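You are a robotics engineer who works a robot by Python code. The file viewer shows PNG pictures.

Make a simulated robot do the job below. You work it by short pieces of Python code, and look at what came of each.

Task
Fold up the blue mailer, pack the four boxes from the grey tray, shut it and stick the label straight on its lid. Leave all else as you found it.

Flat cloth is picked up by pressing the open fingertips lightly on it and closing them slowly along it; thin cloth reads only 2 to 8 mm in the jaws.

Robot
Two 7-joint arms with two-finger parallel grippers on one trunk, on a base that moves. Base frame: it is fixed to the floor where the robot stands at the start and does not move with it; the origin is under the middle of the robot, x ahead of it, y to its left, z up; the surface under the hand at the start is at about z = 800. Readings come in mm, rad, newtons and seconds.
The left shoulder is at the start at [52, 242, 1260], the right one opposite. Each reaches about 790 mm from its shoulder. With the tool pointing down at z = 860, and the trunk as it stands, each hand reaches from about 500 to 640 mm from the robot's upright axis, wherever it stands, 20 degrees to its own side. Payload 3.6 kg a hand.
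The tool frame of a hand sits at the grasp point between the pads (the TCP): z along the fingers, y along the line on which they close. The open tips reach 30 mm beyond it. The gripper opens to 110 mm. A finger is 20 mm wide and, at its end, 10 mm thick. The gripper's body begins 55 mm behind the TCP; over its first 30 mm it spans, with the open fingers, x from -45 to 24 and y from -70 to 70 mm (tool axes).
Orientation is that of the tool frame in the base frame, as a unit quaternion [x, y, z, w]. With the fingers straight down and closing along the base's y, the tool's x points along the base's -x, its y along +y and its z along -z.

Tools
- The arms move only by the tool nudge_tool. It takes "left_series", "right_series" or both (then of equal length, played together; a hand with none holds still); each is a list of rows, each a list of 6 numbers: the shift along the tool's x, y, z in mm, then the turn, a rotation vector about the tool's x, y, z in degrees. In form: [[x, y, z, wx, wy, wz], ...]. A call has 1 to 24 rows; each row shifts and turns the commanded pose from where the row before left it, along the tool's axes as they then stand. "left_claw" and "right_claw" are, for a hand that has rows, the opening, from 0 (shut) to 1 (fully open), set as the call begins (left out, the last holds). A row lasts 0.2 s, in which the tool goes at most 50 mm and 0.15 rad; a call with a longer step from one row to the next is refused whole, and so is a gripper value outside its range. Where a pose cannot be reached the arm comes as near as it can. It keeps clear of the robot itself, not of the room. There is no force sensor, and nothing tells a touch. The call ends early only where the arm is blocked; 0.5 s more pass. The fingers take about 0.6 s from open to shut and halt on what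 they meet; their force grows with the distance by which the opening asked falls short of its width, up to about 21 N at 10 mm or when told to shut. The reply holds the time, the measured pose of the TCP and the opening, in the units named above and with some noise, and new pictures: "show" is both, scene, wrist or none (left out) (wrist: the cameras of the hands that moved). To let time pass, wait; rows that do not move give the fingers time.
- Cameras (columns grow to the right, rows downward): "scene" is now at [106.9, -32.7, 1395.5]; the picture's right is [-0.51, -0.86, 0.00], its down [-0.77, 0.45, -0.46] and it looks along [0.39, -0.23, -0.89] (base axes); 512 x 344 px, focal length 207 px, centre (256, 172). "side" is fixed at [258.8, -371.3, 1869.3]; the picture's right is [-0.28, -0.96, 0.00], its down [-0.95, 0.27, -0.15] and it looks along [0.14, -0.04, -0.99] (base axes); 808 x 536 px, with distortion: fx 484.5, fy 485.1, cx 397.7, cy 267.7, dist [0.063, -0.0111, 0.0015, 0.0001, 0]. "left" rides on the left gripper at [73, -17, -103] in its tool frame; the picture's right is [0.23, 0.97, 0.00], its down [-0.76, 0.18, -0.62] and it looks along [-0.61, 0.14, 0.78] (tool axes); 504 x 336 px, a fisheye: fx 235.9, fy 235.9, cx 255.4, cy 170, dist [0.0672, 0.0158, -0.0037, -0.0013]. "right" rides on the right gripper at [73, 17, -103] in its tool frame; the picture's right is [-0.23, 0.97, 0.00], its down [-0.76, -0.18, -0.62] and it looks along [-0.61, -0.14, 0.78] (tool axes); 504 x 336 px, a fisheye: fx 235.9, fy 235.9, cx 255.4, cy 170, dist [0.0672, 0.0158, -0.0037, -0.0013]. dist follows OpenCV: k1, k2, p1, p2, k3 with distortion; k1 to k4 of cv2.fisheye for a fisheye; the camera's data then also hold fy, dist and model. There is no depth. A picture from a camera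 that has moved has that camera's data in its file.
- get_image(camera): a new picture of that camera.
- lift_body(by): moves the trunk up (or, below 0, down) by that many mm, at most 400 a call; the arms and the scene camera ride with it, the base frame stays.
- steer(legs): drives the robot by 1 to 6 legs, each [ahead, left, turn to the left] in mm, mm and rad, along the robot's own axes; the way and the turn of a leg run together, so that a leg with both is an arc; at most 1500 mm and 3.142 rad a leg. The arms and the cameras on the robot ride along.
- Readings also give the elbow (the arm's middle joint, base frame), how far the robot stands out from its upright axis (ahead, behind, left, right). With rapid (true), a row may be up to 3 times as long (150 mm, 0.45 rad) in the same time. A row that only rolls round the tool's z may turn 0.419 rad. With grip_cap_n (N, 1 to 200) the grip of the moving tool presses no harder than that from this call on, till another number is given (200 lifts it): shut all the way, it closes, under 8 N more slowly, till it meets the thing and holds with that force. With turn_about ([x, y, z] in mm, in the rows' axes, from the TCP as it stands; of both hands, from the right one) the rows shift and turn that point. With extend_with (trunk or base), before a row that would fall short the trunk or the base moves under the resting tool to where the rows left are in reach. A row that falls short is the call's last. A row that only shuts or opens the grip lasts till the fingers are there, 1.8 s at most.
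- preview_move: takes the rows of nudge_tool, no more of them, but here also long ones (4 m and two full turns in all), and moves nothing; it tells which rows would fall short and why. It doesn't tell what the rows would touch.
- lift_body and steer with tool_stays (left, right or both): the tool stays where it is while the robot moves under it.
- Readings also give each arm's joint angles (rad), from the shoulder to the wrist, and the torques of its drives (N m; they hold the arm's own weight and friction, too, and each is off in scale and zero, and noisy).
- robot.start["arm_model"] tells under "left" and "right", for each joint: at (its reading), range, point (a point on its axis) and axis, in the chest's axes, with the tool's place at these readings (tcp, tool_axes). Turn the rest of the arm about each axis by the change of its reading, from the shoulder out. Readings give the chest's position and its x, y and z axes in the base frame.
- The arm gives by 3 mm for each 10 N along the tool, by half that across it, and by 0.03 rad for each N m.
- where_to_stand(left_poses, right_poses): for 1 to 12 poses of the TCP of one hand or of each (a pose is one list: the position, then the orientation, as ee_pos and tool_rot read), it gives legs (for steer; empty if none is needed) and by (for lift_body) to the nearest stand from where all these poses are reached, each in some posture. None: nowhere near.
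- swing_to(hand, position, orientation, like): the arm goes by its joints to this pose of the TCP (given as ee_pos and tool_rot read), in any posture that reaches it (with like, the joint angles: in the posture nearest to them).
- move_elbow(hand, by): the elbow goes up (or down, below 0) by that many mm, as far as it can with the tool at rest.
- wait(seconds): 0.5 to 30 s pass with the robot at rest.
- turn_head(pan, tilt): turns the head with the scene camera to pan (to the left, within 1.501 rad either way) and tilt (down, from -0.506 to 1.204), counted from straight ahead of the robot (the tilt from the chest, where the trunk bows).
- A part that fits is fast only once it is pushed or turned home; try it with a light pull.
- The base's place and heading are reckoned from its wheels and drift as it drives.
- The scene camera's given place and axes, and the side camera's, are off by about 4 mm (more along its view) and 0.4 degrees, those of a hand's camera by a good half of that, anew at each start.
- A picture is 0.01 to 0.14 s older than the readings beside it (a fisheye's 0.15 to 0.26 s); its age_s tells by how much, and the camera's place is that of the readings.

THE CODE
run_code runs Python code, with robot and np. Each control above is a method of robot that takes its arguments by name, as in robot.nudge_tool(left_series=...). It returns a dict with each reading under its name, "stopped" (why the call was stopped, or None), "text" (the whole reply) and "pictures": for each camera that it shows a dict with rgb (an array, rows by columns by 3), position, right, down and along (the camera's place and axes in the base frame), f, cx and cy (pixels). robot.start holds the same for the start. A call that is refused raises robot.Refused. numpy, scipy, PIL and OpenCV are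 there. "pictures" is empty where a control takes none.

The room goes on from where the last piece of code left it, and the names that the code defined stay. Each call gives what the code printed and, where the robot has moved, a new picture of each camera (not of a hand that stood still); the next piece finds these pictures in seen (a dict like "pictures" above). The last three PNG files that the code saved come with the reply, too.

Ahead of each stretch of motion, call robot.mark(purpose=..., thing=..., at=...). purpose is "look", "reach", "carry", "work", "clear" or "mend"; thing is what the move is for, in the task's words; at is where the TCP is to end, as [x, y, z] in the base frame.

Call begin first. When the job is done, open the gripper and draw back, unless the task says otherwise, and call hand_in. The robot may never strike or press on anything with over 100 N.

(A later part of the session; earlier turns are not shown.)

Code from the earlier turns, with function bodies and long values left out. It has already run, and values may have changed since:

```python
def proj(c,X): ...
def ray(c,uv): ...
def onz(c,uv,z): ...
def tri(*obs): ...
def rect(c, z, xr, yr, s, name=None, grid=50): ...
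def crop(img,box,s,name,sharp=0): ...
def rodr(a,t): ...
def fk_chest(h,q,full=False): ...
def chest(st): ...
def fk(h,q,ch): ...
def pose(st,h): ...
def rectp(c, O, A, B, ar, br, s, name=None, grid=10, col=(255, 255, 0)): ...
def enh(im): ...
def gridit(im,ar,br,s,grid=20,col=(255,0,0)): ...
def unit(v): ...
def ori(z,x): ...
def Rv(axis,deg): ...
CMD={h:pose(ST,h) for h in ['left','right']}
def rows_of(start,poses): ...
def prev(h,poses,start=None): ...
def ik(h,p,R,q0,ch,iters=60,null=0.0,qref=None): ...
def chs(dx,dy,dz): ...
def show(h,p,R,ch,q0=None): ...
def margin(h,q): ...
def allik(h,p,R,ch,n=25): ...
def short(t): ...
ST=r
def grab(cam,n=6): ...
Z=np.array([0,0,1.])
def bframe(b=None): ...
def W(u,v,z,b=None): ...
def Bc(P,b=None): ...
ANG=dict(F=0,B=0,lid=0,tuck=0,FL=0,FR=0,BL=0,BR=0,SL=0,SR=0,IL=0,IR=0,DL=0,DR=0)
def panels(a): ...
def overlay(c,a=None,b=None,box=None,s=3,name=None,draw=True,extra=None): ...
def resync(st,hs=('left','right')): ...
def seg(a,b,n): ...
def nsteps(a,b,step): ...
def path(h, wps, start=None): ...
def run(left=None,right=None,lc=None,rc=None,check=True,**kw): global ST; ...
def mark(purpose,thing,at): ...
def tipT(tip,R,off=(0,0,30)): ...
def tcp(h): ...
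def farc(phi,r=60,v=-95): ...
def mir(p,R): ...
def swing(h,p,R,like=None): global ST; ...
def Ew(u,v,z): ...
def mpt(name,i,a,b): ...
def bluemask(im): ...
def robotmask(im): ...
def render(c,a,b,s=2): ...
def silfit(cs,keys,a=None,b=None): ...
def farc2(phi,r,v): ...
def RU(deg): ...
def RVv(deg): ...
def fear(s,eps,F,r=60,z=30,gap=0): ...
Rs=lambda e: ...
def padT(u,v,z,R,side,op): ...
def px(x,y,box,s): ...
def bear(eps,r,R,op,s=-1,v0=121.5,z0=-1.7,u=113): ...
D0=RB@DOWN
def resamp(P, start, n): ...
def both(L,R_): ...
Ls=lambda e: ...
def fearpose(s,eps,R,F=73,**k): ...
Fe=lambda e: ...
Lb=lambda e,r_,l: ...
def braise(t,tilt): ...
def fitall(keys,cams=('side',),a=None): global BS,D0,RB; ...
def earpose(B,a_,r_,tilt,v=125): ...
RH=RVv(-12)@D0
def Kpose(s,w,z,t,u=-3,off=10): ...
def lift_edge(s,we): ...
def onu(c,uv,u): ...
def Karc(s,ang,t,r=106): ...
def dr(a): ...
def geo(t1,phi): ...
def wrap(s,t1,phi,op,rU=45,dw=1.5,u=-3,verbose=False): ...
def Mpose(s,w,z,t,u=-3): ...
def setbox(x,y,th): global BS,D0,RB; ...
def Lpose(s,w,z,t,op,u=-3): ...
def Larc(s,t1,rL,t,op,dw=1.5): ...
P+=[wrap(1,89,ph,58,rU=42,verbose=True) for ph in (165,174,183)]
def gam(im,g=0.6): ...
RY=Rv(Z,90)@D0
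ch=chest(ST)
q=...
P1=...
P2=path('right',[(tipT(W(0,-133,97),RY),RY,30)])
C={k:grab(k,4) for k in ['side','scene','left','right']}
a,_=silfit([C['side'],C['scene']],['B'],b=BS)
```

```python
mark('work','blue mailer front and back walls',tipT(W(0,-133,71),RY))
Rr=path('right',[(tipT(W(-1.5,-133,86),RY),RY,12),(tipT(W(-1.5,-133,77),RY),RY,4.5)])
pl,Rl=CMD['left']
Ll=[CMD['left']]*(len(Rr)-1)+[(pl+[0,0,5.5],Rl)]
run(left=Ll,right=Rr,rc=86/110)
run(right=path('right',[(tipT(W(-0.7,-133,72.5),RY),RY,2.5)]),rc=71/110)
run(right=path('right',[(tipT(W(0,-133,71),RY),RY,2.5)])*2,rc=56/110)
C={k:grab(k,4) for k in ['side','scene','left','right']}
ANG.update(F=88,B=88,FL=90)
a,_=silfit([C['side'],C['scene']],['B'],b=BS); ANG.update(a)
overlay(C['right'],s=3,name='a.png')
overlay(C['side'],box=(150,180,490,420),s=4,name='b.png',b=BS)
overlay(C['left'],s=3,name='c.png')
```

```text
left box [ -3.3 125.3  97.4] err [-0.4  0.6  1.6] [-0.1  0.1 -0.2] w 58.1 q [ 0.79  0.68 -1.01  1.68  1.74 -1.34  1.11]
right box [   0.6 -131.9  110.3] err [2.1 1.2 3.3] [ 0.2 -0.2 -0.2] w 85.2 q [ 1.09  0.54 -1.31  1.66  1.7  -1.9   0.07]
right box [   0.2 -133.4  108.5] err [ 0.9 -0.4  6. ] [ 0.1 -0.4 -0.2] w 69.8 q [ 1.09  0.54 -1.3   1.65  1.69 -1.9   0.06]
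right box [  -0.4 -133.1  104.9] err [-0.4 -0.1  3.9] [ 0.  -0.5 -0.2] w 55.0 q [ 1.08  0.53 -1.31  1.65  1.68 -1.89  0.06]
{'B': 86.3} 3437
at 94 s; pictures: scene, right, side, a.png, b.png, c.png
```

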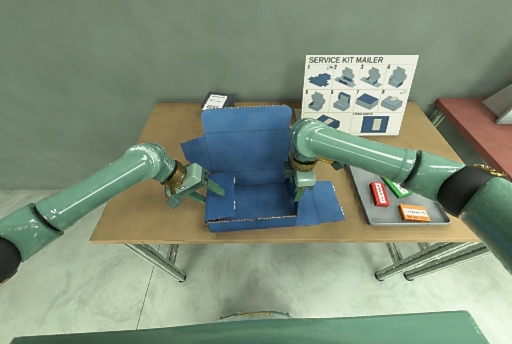

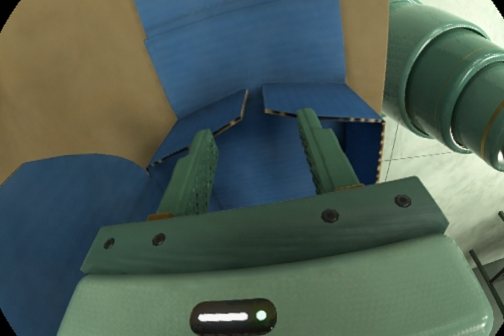

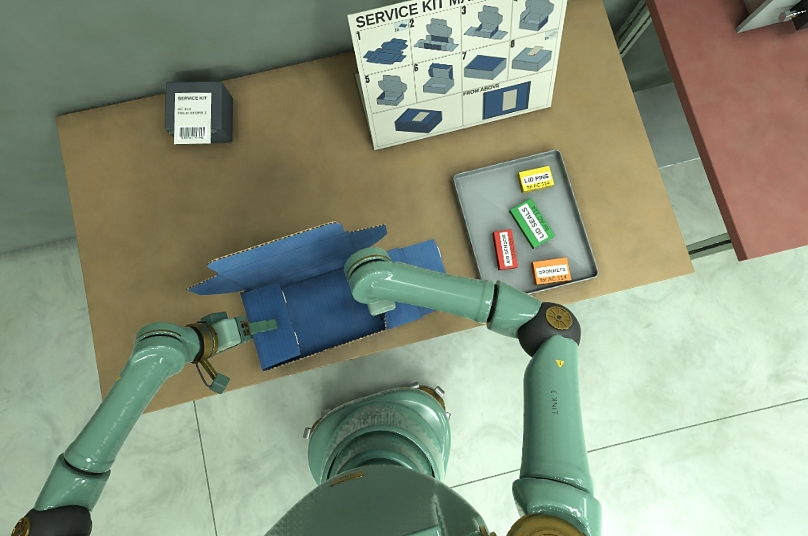

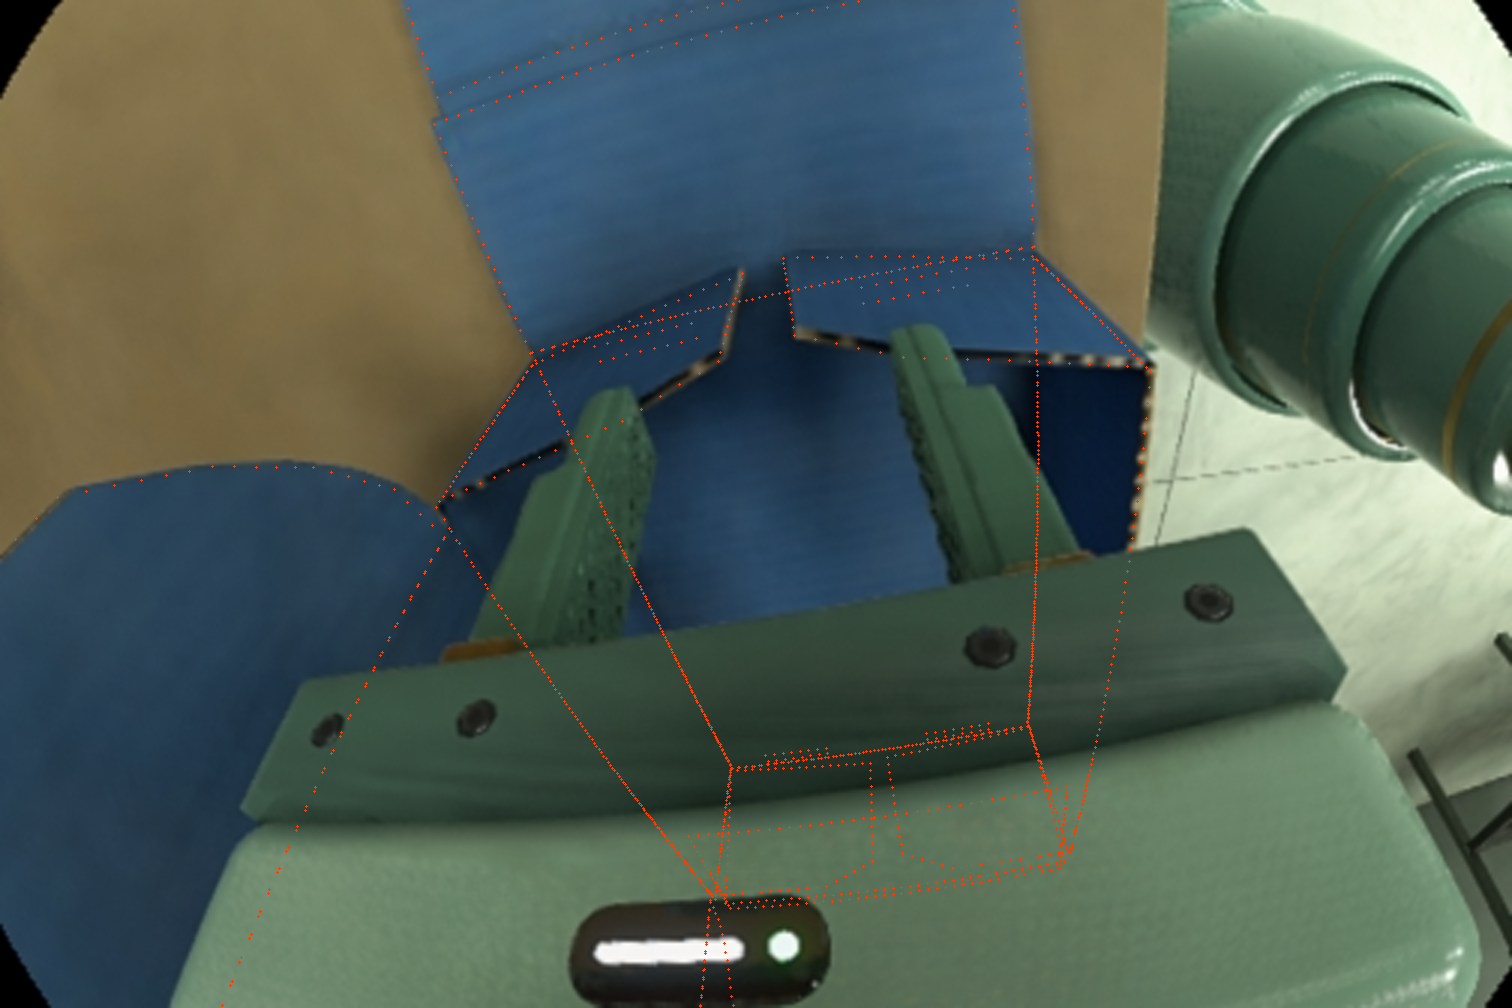

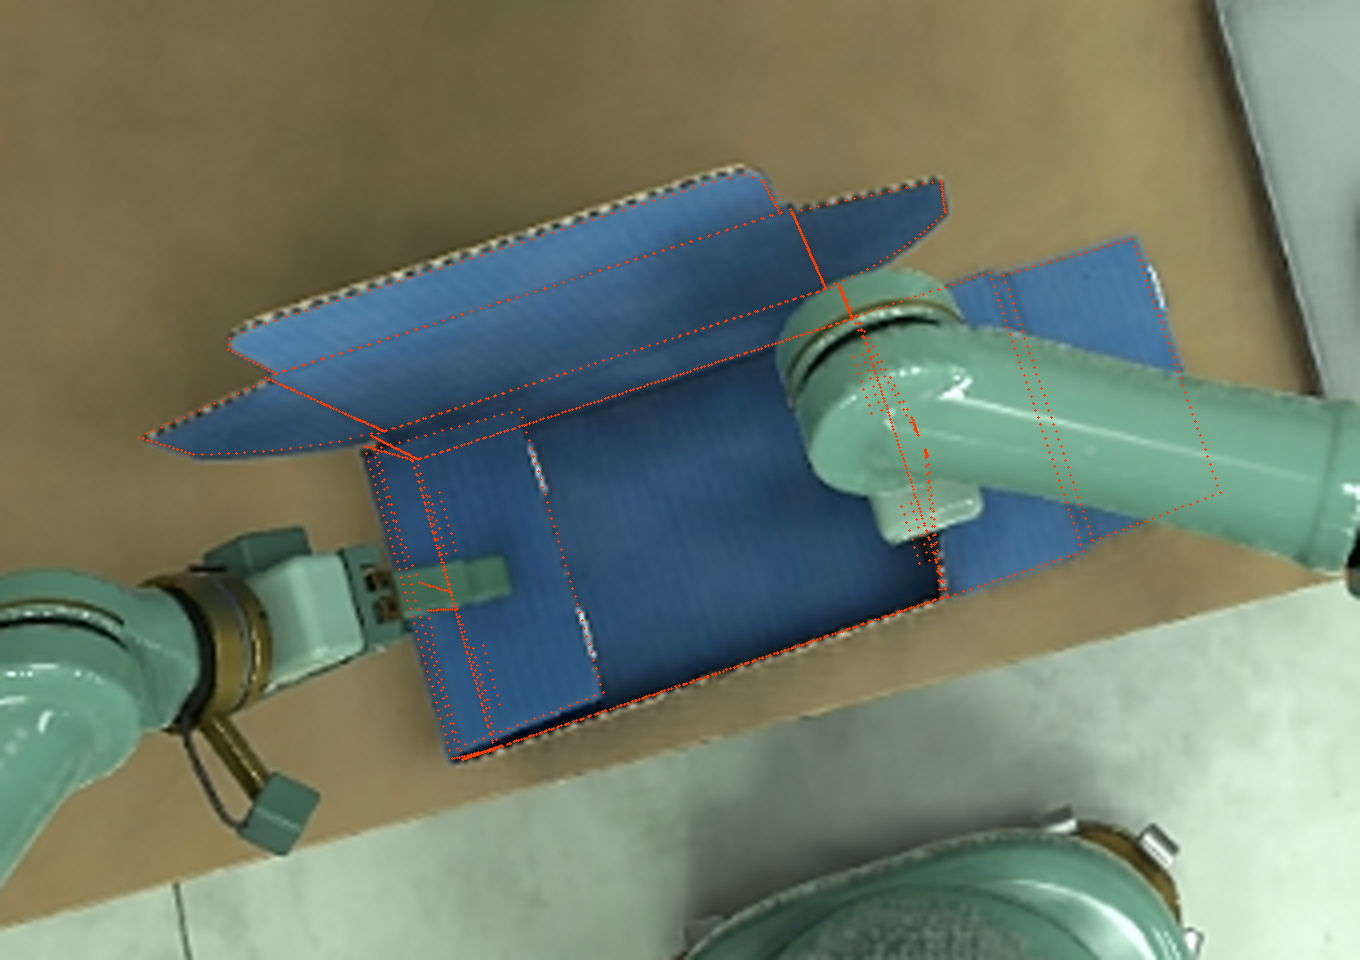

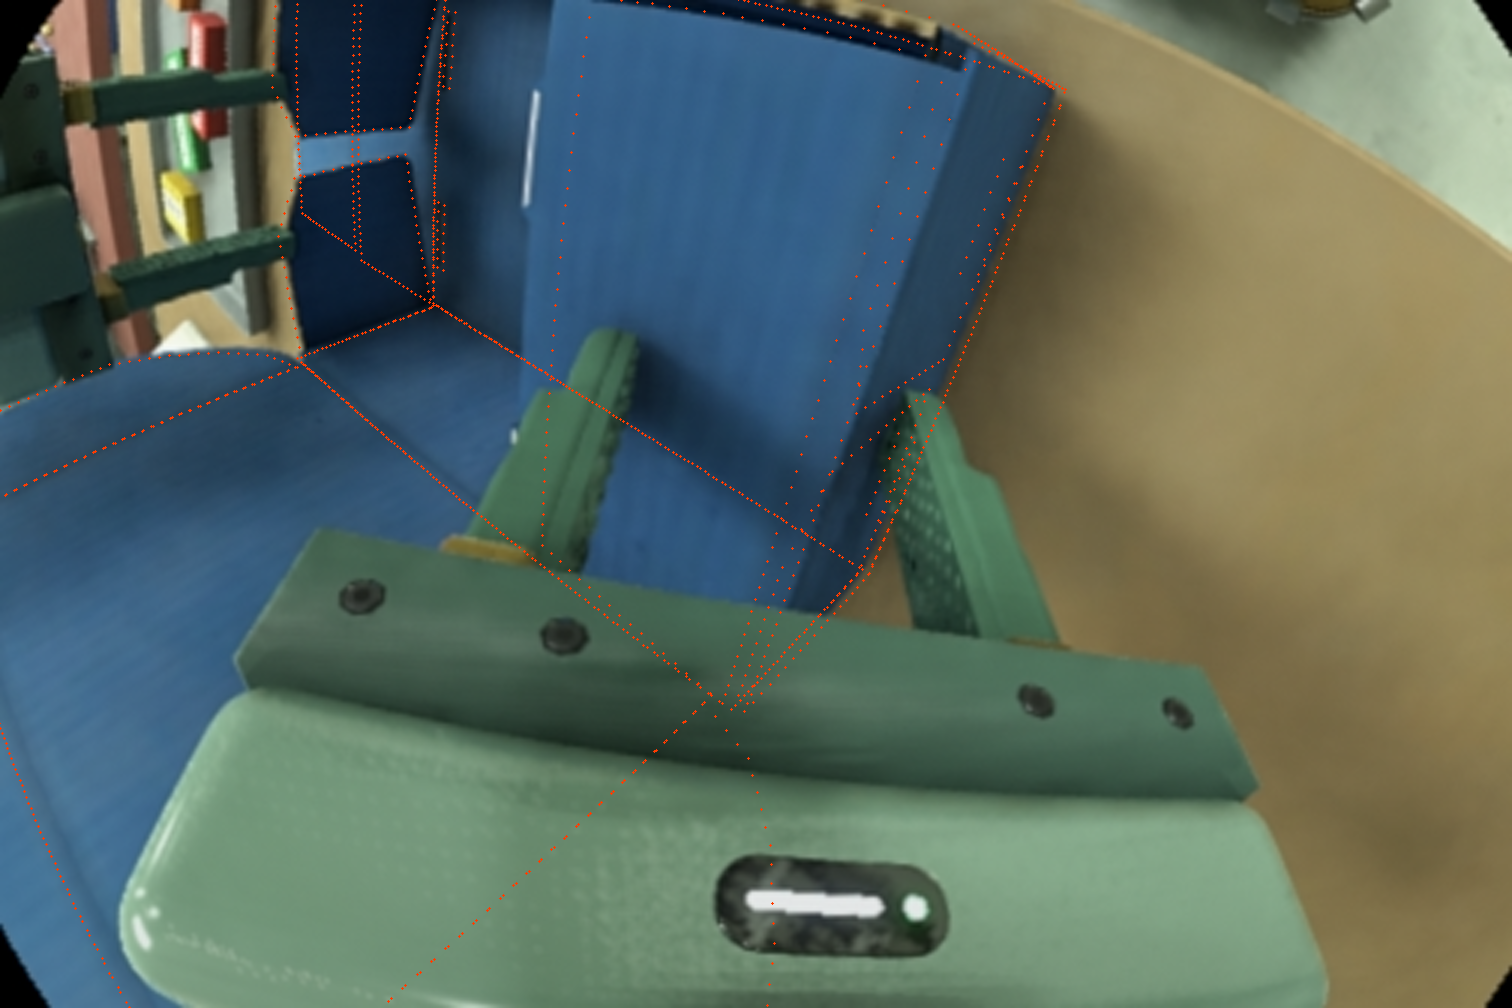

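```python
def Lwall(s,t1,zL,t,op,dw=0.):
    return Lpose(s,128+zL/np.tan(np.radians(t1))+1.3+dw,zL,t,op)
mark('work','blue mailer left inner wall',Mpose(1,124.5,32,0)[0])
L1=path('left',[Lwall(1,85,52,16,50)+(8,)])
run(left=L1,right=[(tipT(W(-1.2,-133,70.5),RY),RY)]*len(L1),lc=50/110,rc=52/110)
run(left=path('left',[Lwall(1,85,51,3,41)+(8,)]),lc=41/110)
run(left=path('left',[Lwall(1,85,43,0,32)+(5,)]),lc=32/110)
C={k:grab(k,3) for k in ['side','scene','left','right']}
ANG.update(SL=85,IL=149,B=88)
overlay(C['left'],s=3,name='c.png')
overlay(C['scene'],box=(170,150,260,245),s=10,name='b.png',b=BS)
```

```text
left box [ -3.3 119.5  88.8] err [-0.4  1.4  1.1] [ 0.   0.  -0.1] w 50.3 q [ 0.95  0.58 -1.19  1.68  1.62 -1.6   1.47]
right box [  -0.8 -132.9  103.6] err [0.4 0.1 3.1] [ 0.1 -0.4  0.2] w 51.4 q [ 1.08  0.53 -1.31  1.65  1.68 -1.89  0.06]
left box [ -2.8 115.   84.2] err [0.2 0.1 2.2] [-0.2  0.2 -0.1] w 41.2 q [ 1.04  0.48 -1.32  1.63  1.62 -1.8   1.67]
left box [ -2.8 114.5  75.8] err [ 0.3 -2.6  2.8] [-0.2  0.2 -0. ] w 30.5 q [ 1.05  0.46 -1.35  1.6   1.61 -1.83  1.7 ]
at 96 s; pictures: scene, right, left, side, c.png, b.png
```

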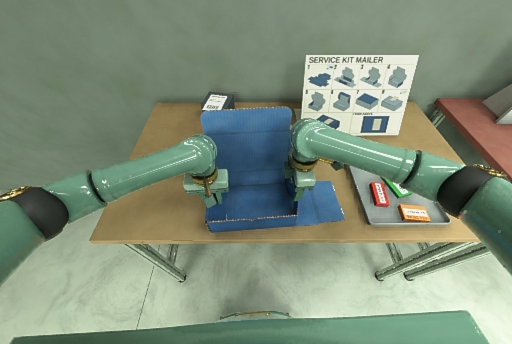

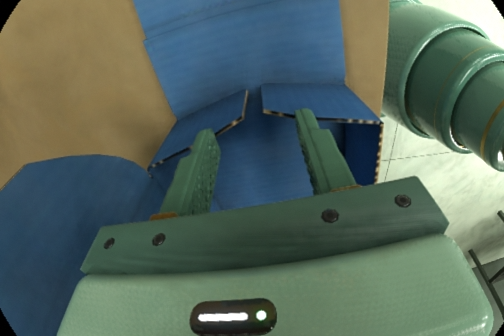

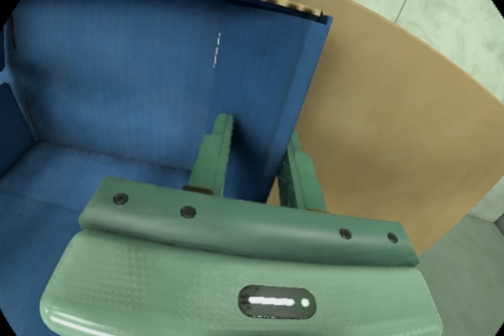

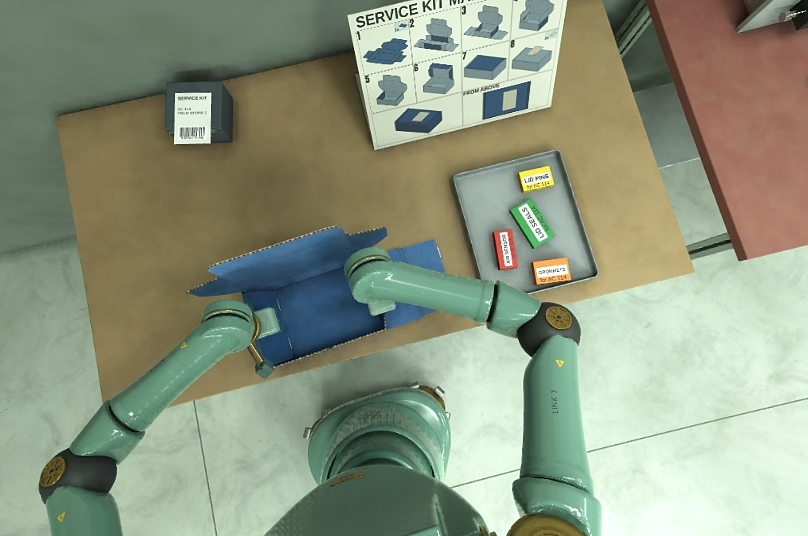

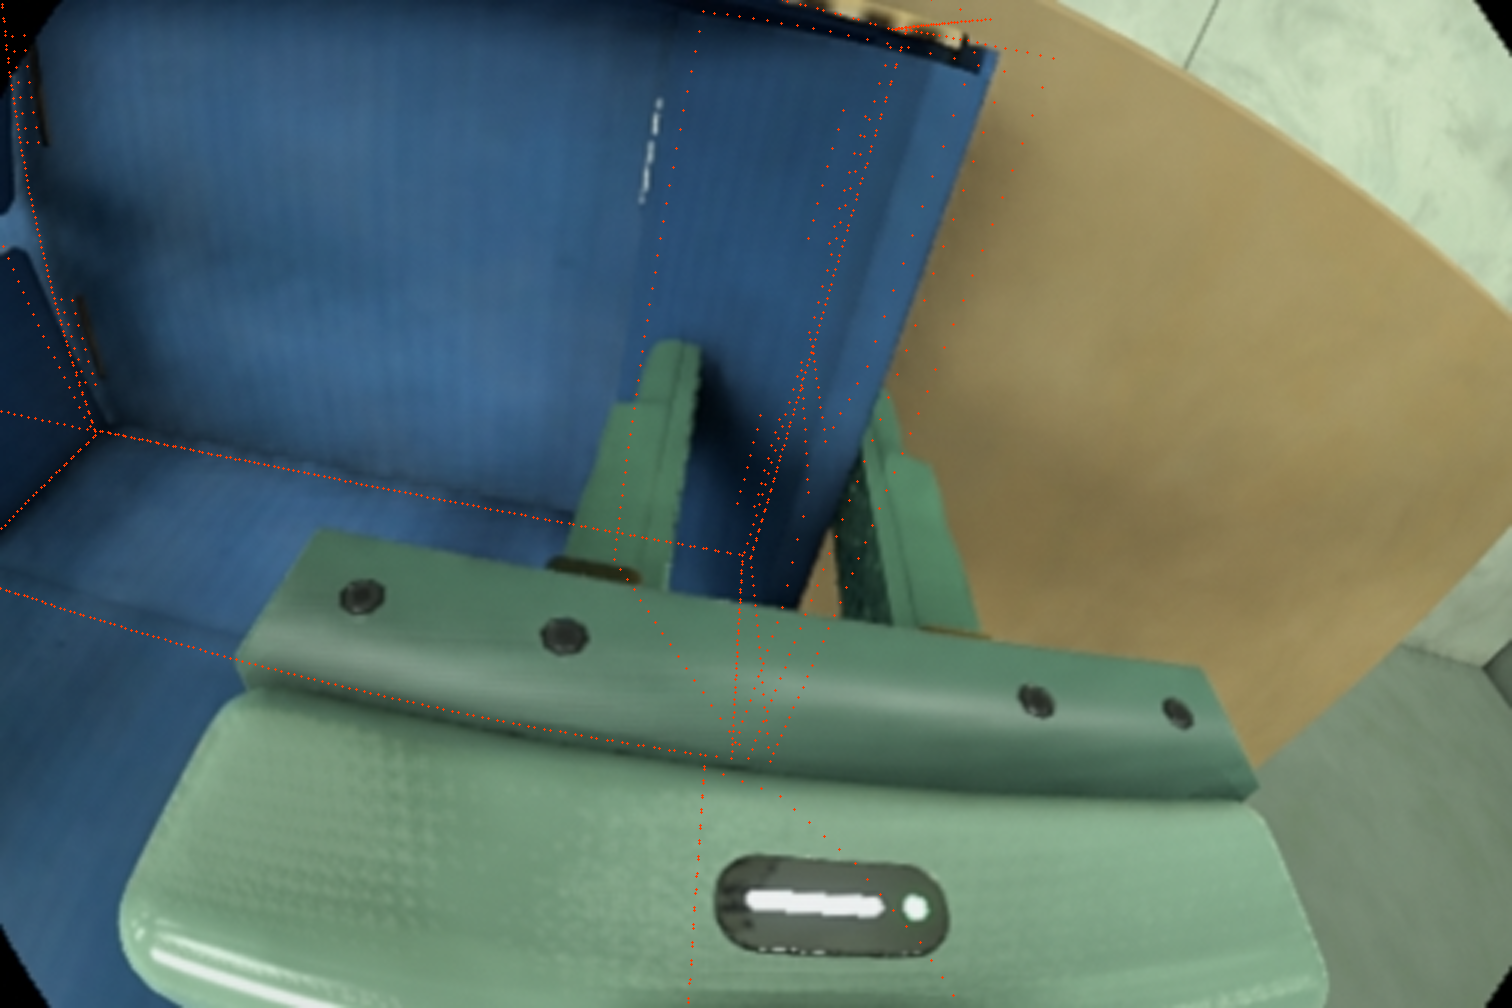

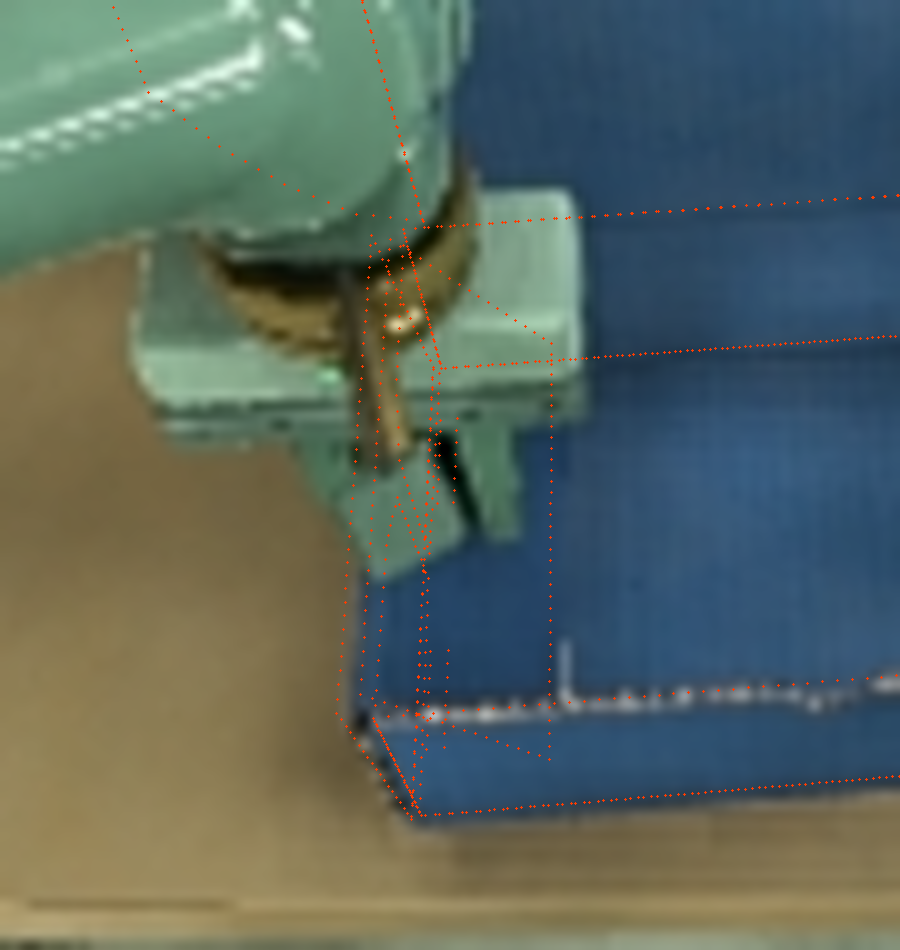

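```python
run(left=[Mpose(1,121.5,40,0),Mpose(1,122.5,37,0)],lc=23/110)
run(left=[Mpose(1,124.5,36,0),Mpose(1,125,36,0)],lc=15/110)
C={k:grab(k,4) for k in ['side','scene','left','right']}
ANG.update(SL=88,IL=174)
overlay(C['left'],s=3,name='c.png',draw=False)
crop(gam(C['side']['rgb']),(230,285,320,385),10,'a.png',0.4)
```

```text
left box [ -2.6 120.7  69.9] err [ 0.5 -1.8  2.9] [-0.6 -0.1 -0.1] w 24.7 q [ 1.03  0.47 -1.35  1.6   1.59 -1.81  1.67]
left box [ -2.3 121.5  69.8] err [ 0.9 -3.4  3.8] [-0.8 -0.1 -0. ] w 20.9 q [ 1.03  0.48 -1.34  1.6   1.59 -1.8   1.67]
at 98 s; pictures: scene, left, side, c.png, a.png
```

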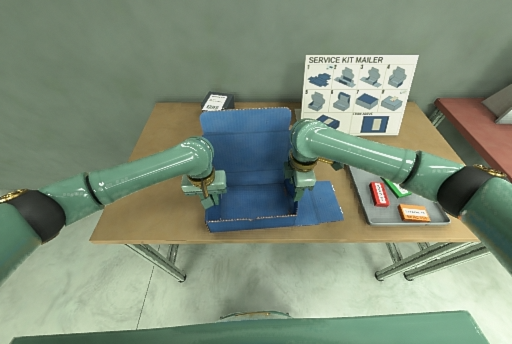

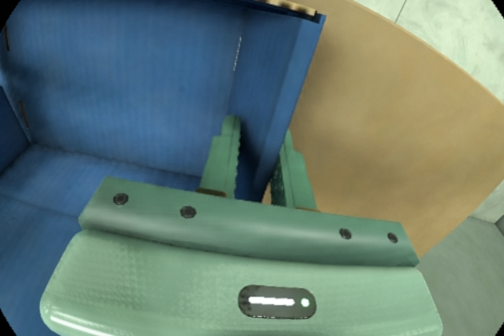

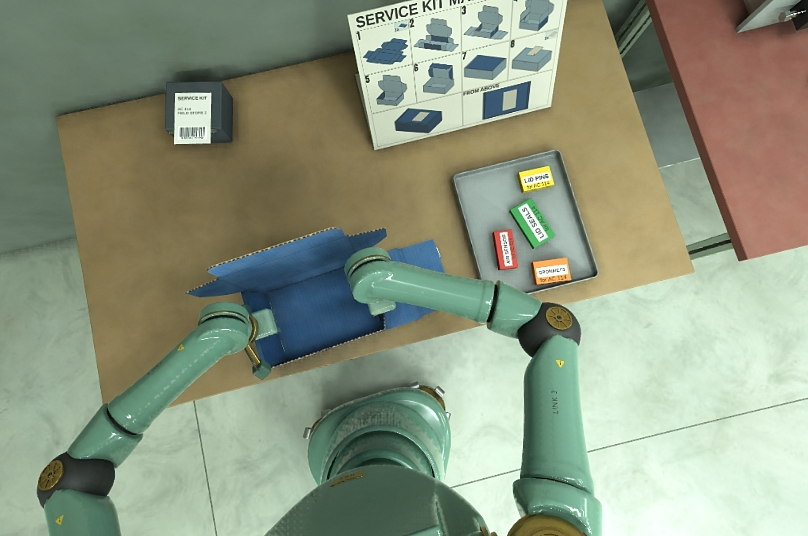

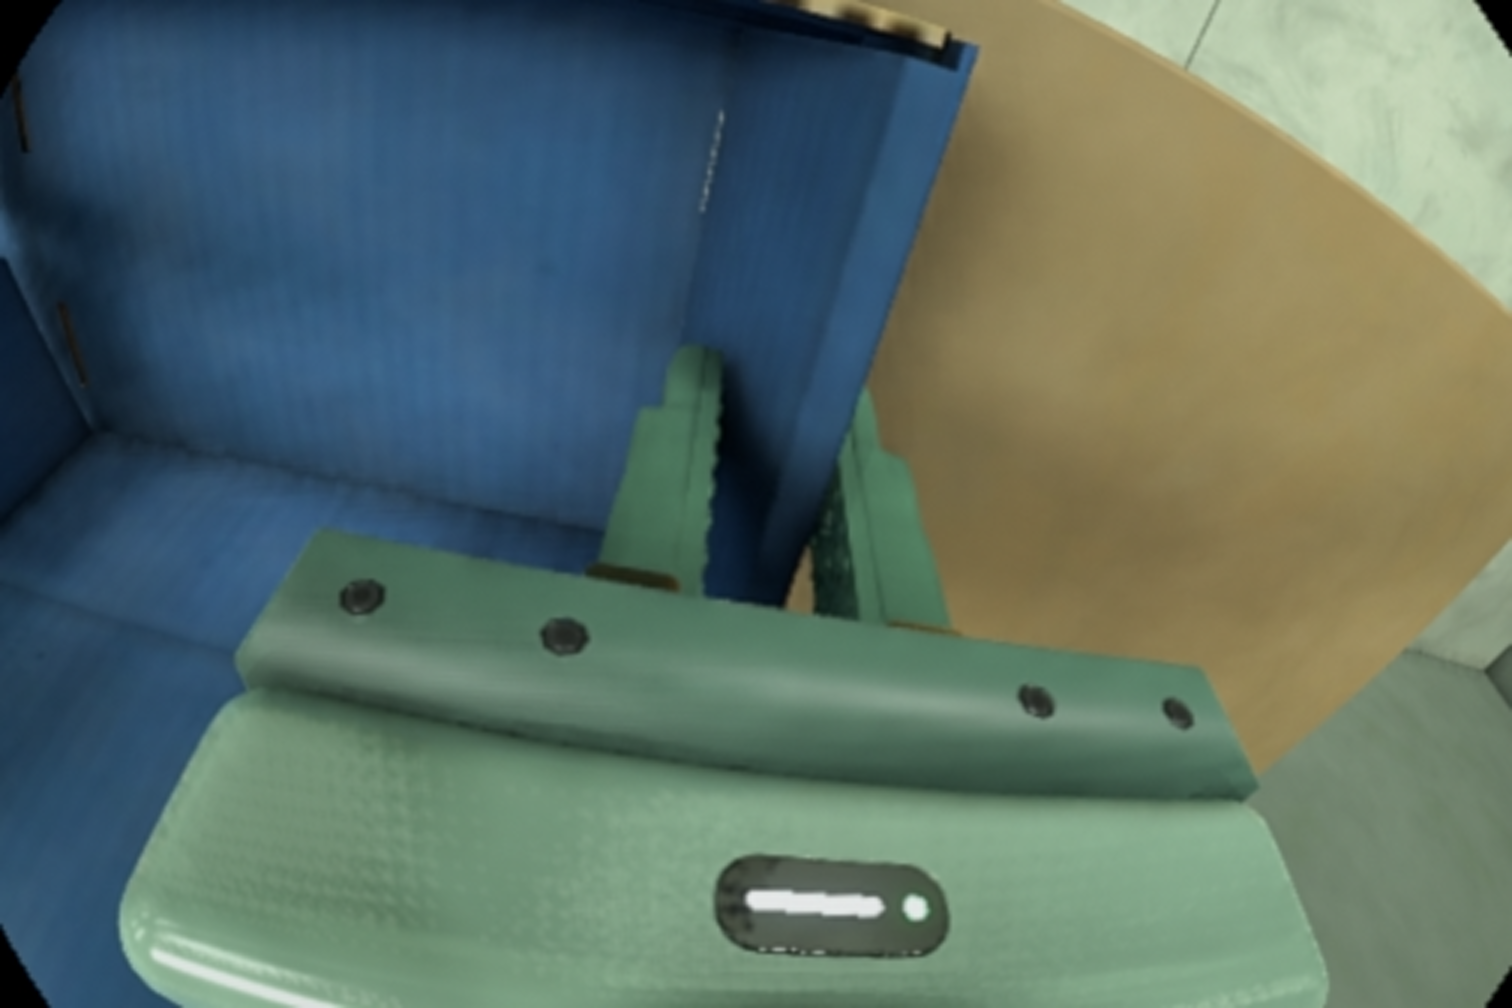

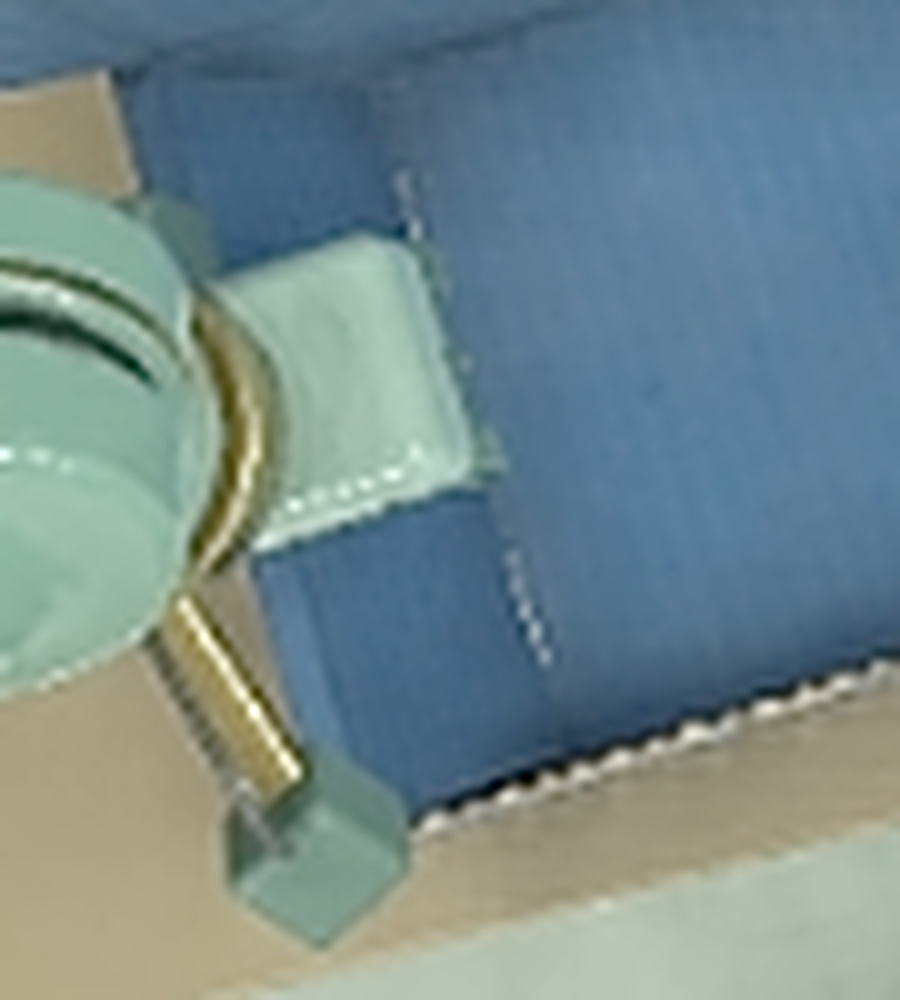

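```python
run(left=[Mpose(1,124,40,0),Mpose(1,124,42,0),Mpose(1,124.5,42,0),Mpose(1,124.5,42,0)],lc=0)
C={k:grab(k,4) for k in ['side','scene','left','right']}
overlay(C['left'],s=3,name='c.png',draw=False)
crop(gam(C['side']['rgb']),(230,285,320,385),10,'a.png',0.4)
```

```text
left box [ -3.3 123.5  72.4] err [-0.3 -1.   0.4] [-0.6 -0.  -0. ] w 20.4 q [ 1.04  0.48 -1.35  1.61  1.6  -1.81  1.68]
at 98 s; pictures: scene, side, c.png, a.png
```

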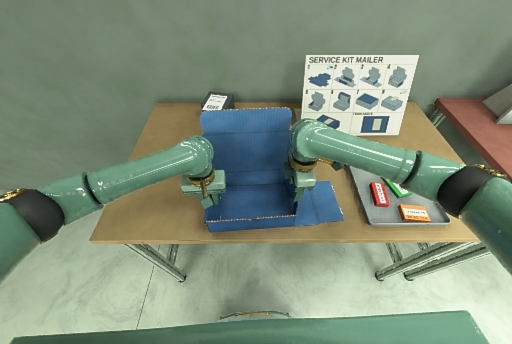

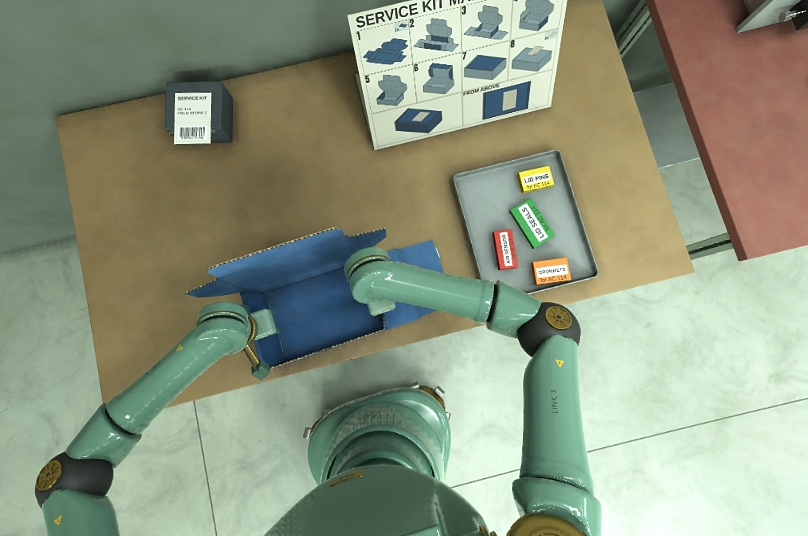

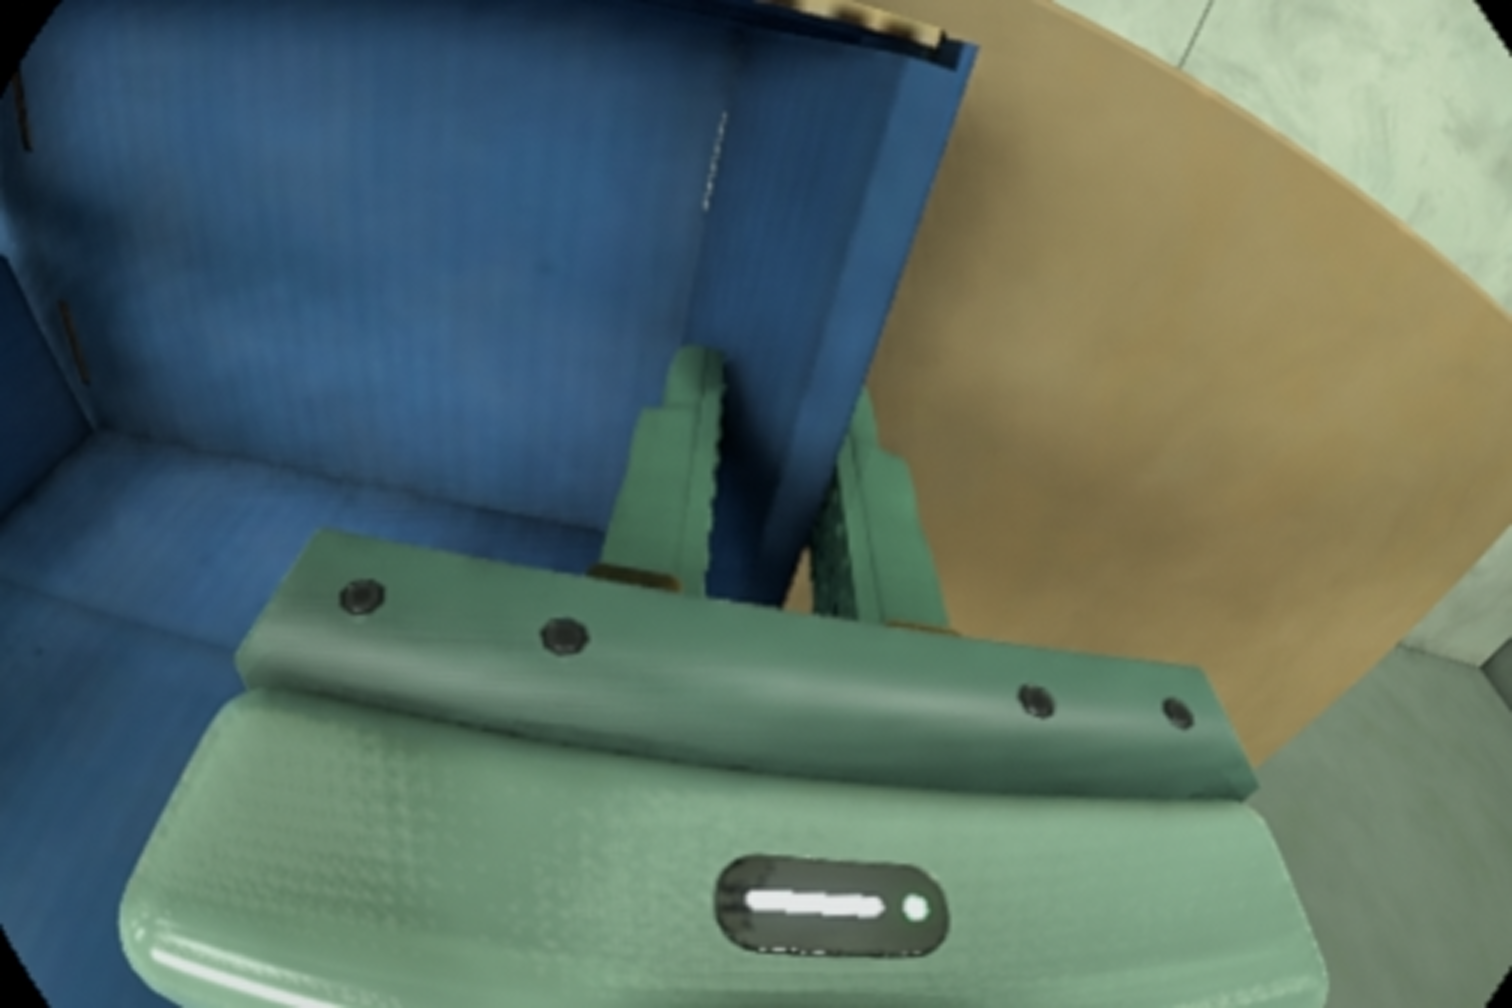

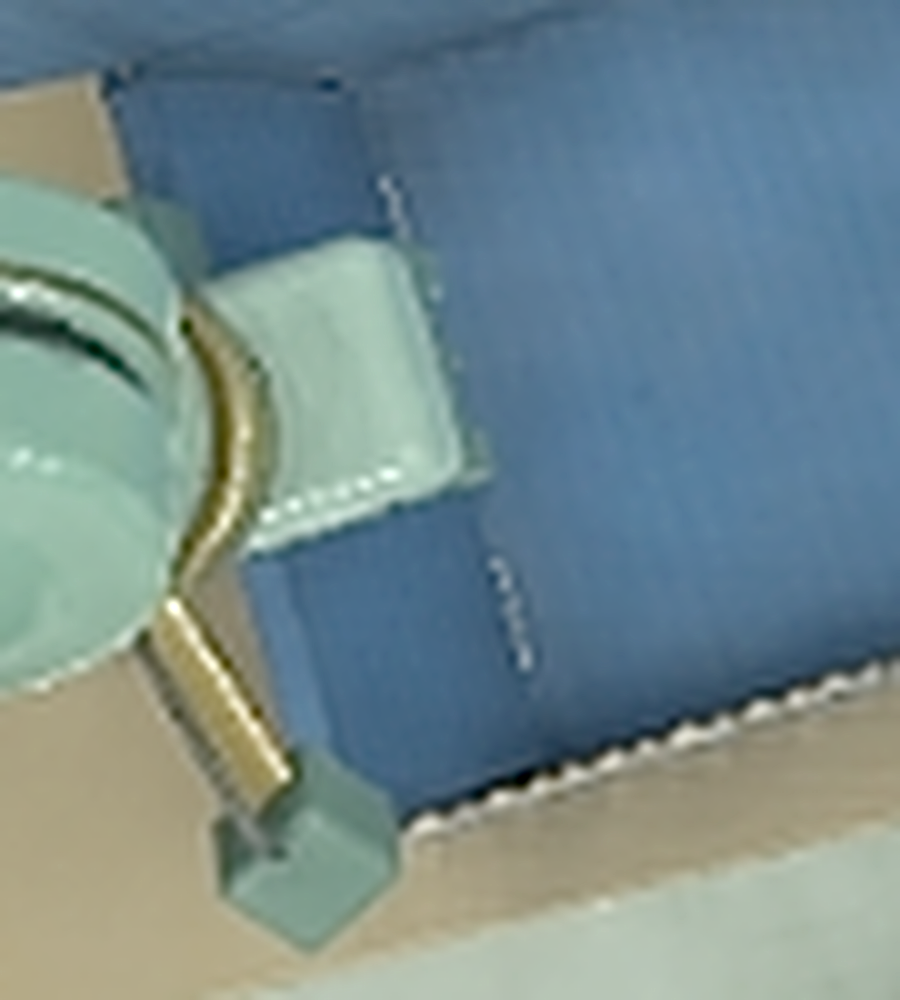

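```python
C={k:grab(k,10) for k in ['side','scene','left','right']}
cl,cs=C['left'],C['side']
for a_,b_ in [((725,113),(528,670)),((706,208),(497,560))]:
    X,e=tri((cl,px(*a_,(0,0),3)),(cs,px(*b_,(230,285),10))); print(Bc(X).round(1),np.round(e,1), Bc(onz(cl,px(*a_,(0,0),3),804)).round(1),Bc(onz(cs,px(*b_,(230,285),10),804),BS).round(1))
crop(gam(cl['rgb']),(205,0,345,110),10,'a.png',0.5)
overlay(cl,a=dict(ANG,SL=87,IL=165,F=88,B=88),box=(0,0,360,230),s=4,name='b.png')
overlay(C['scene'],a=dict(ANG,SL=87,IL=165,F=88,B=88),box=(190,160,350,245),s=9,name='c.png',b=BS)
```

```text
[-56.3  99.8  10.1] [1.2 1.2] [-54.1  99.9   3. ] [-57.4  99.9   3. ]
[-32.6 100.1   8.1] [0.3 0.3] [-31.  100.1   3. ] [-32.8  99.8   3. ]
at 98 s; pictures: a.png, b.png, c.png
```

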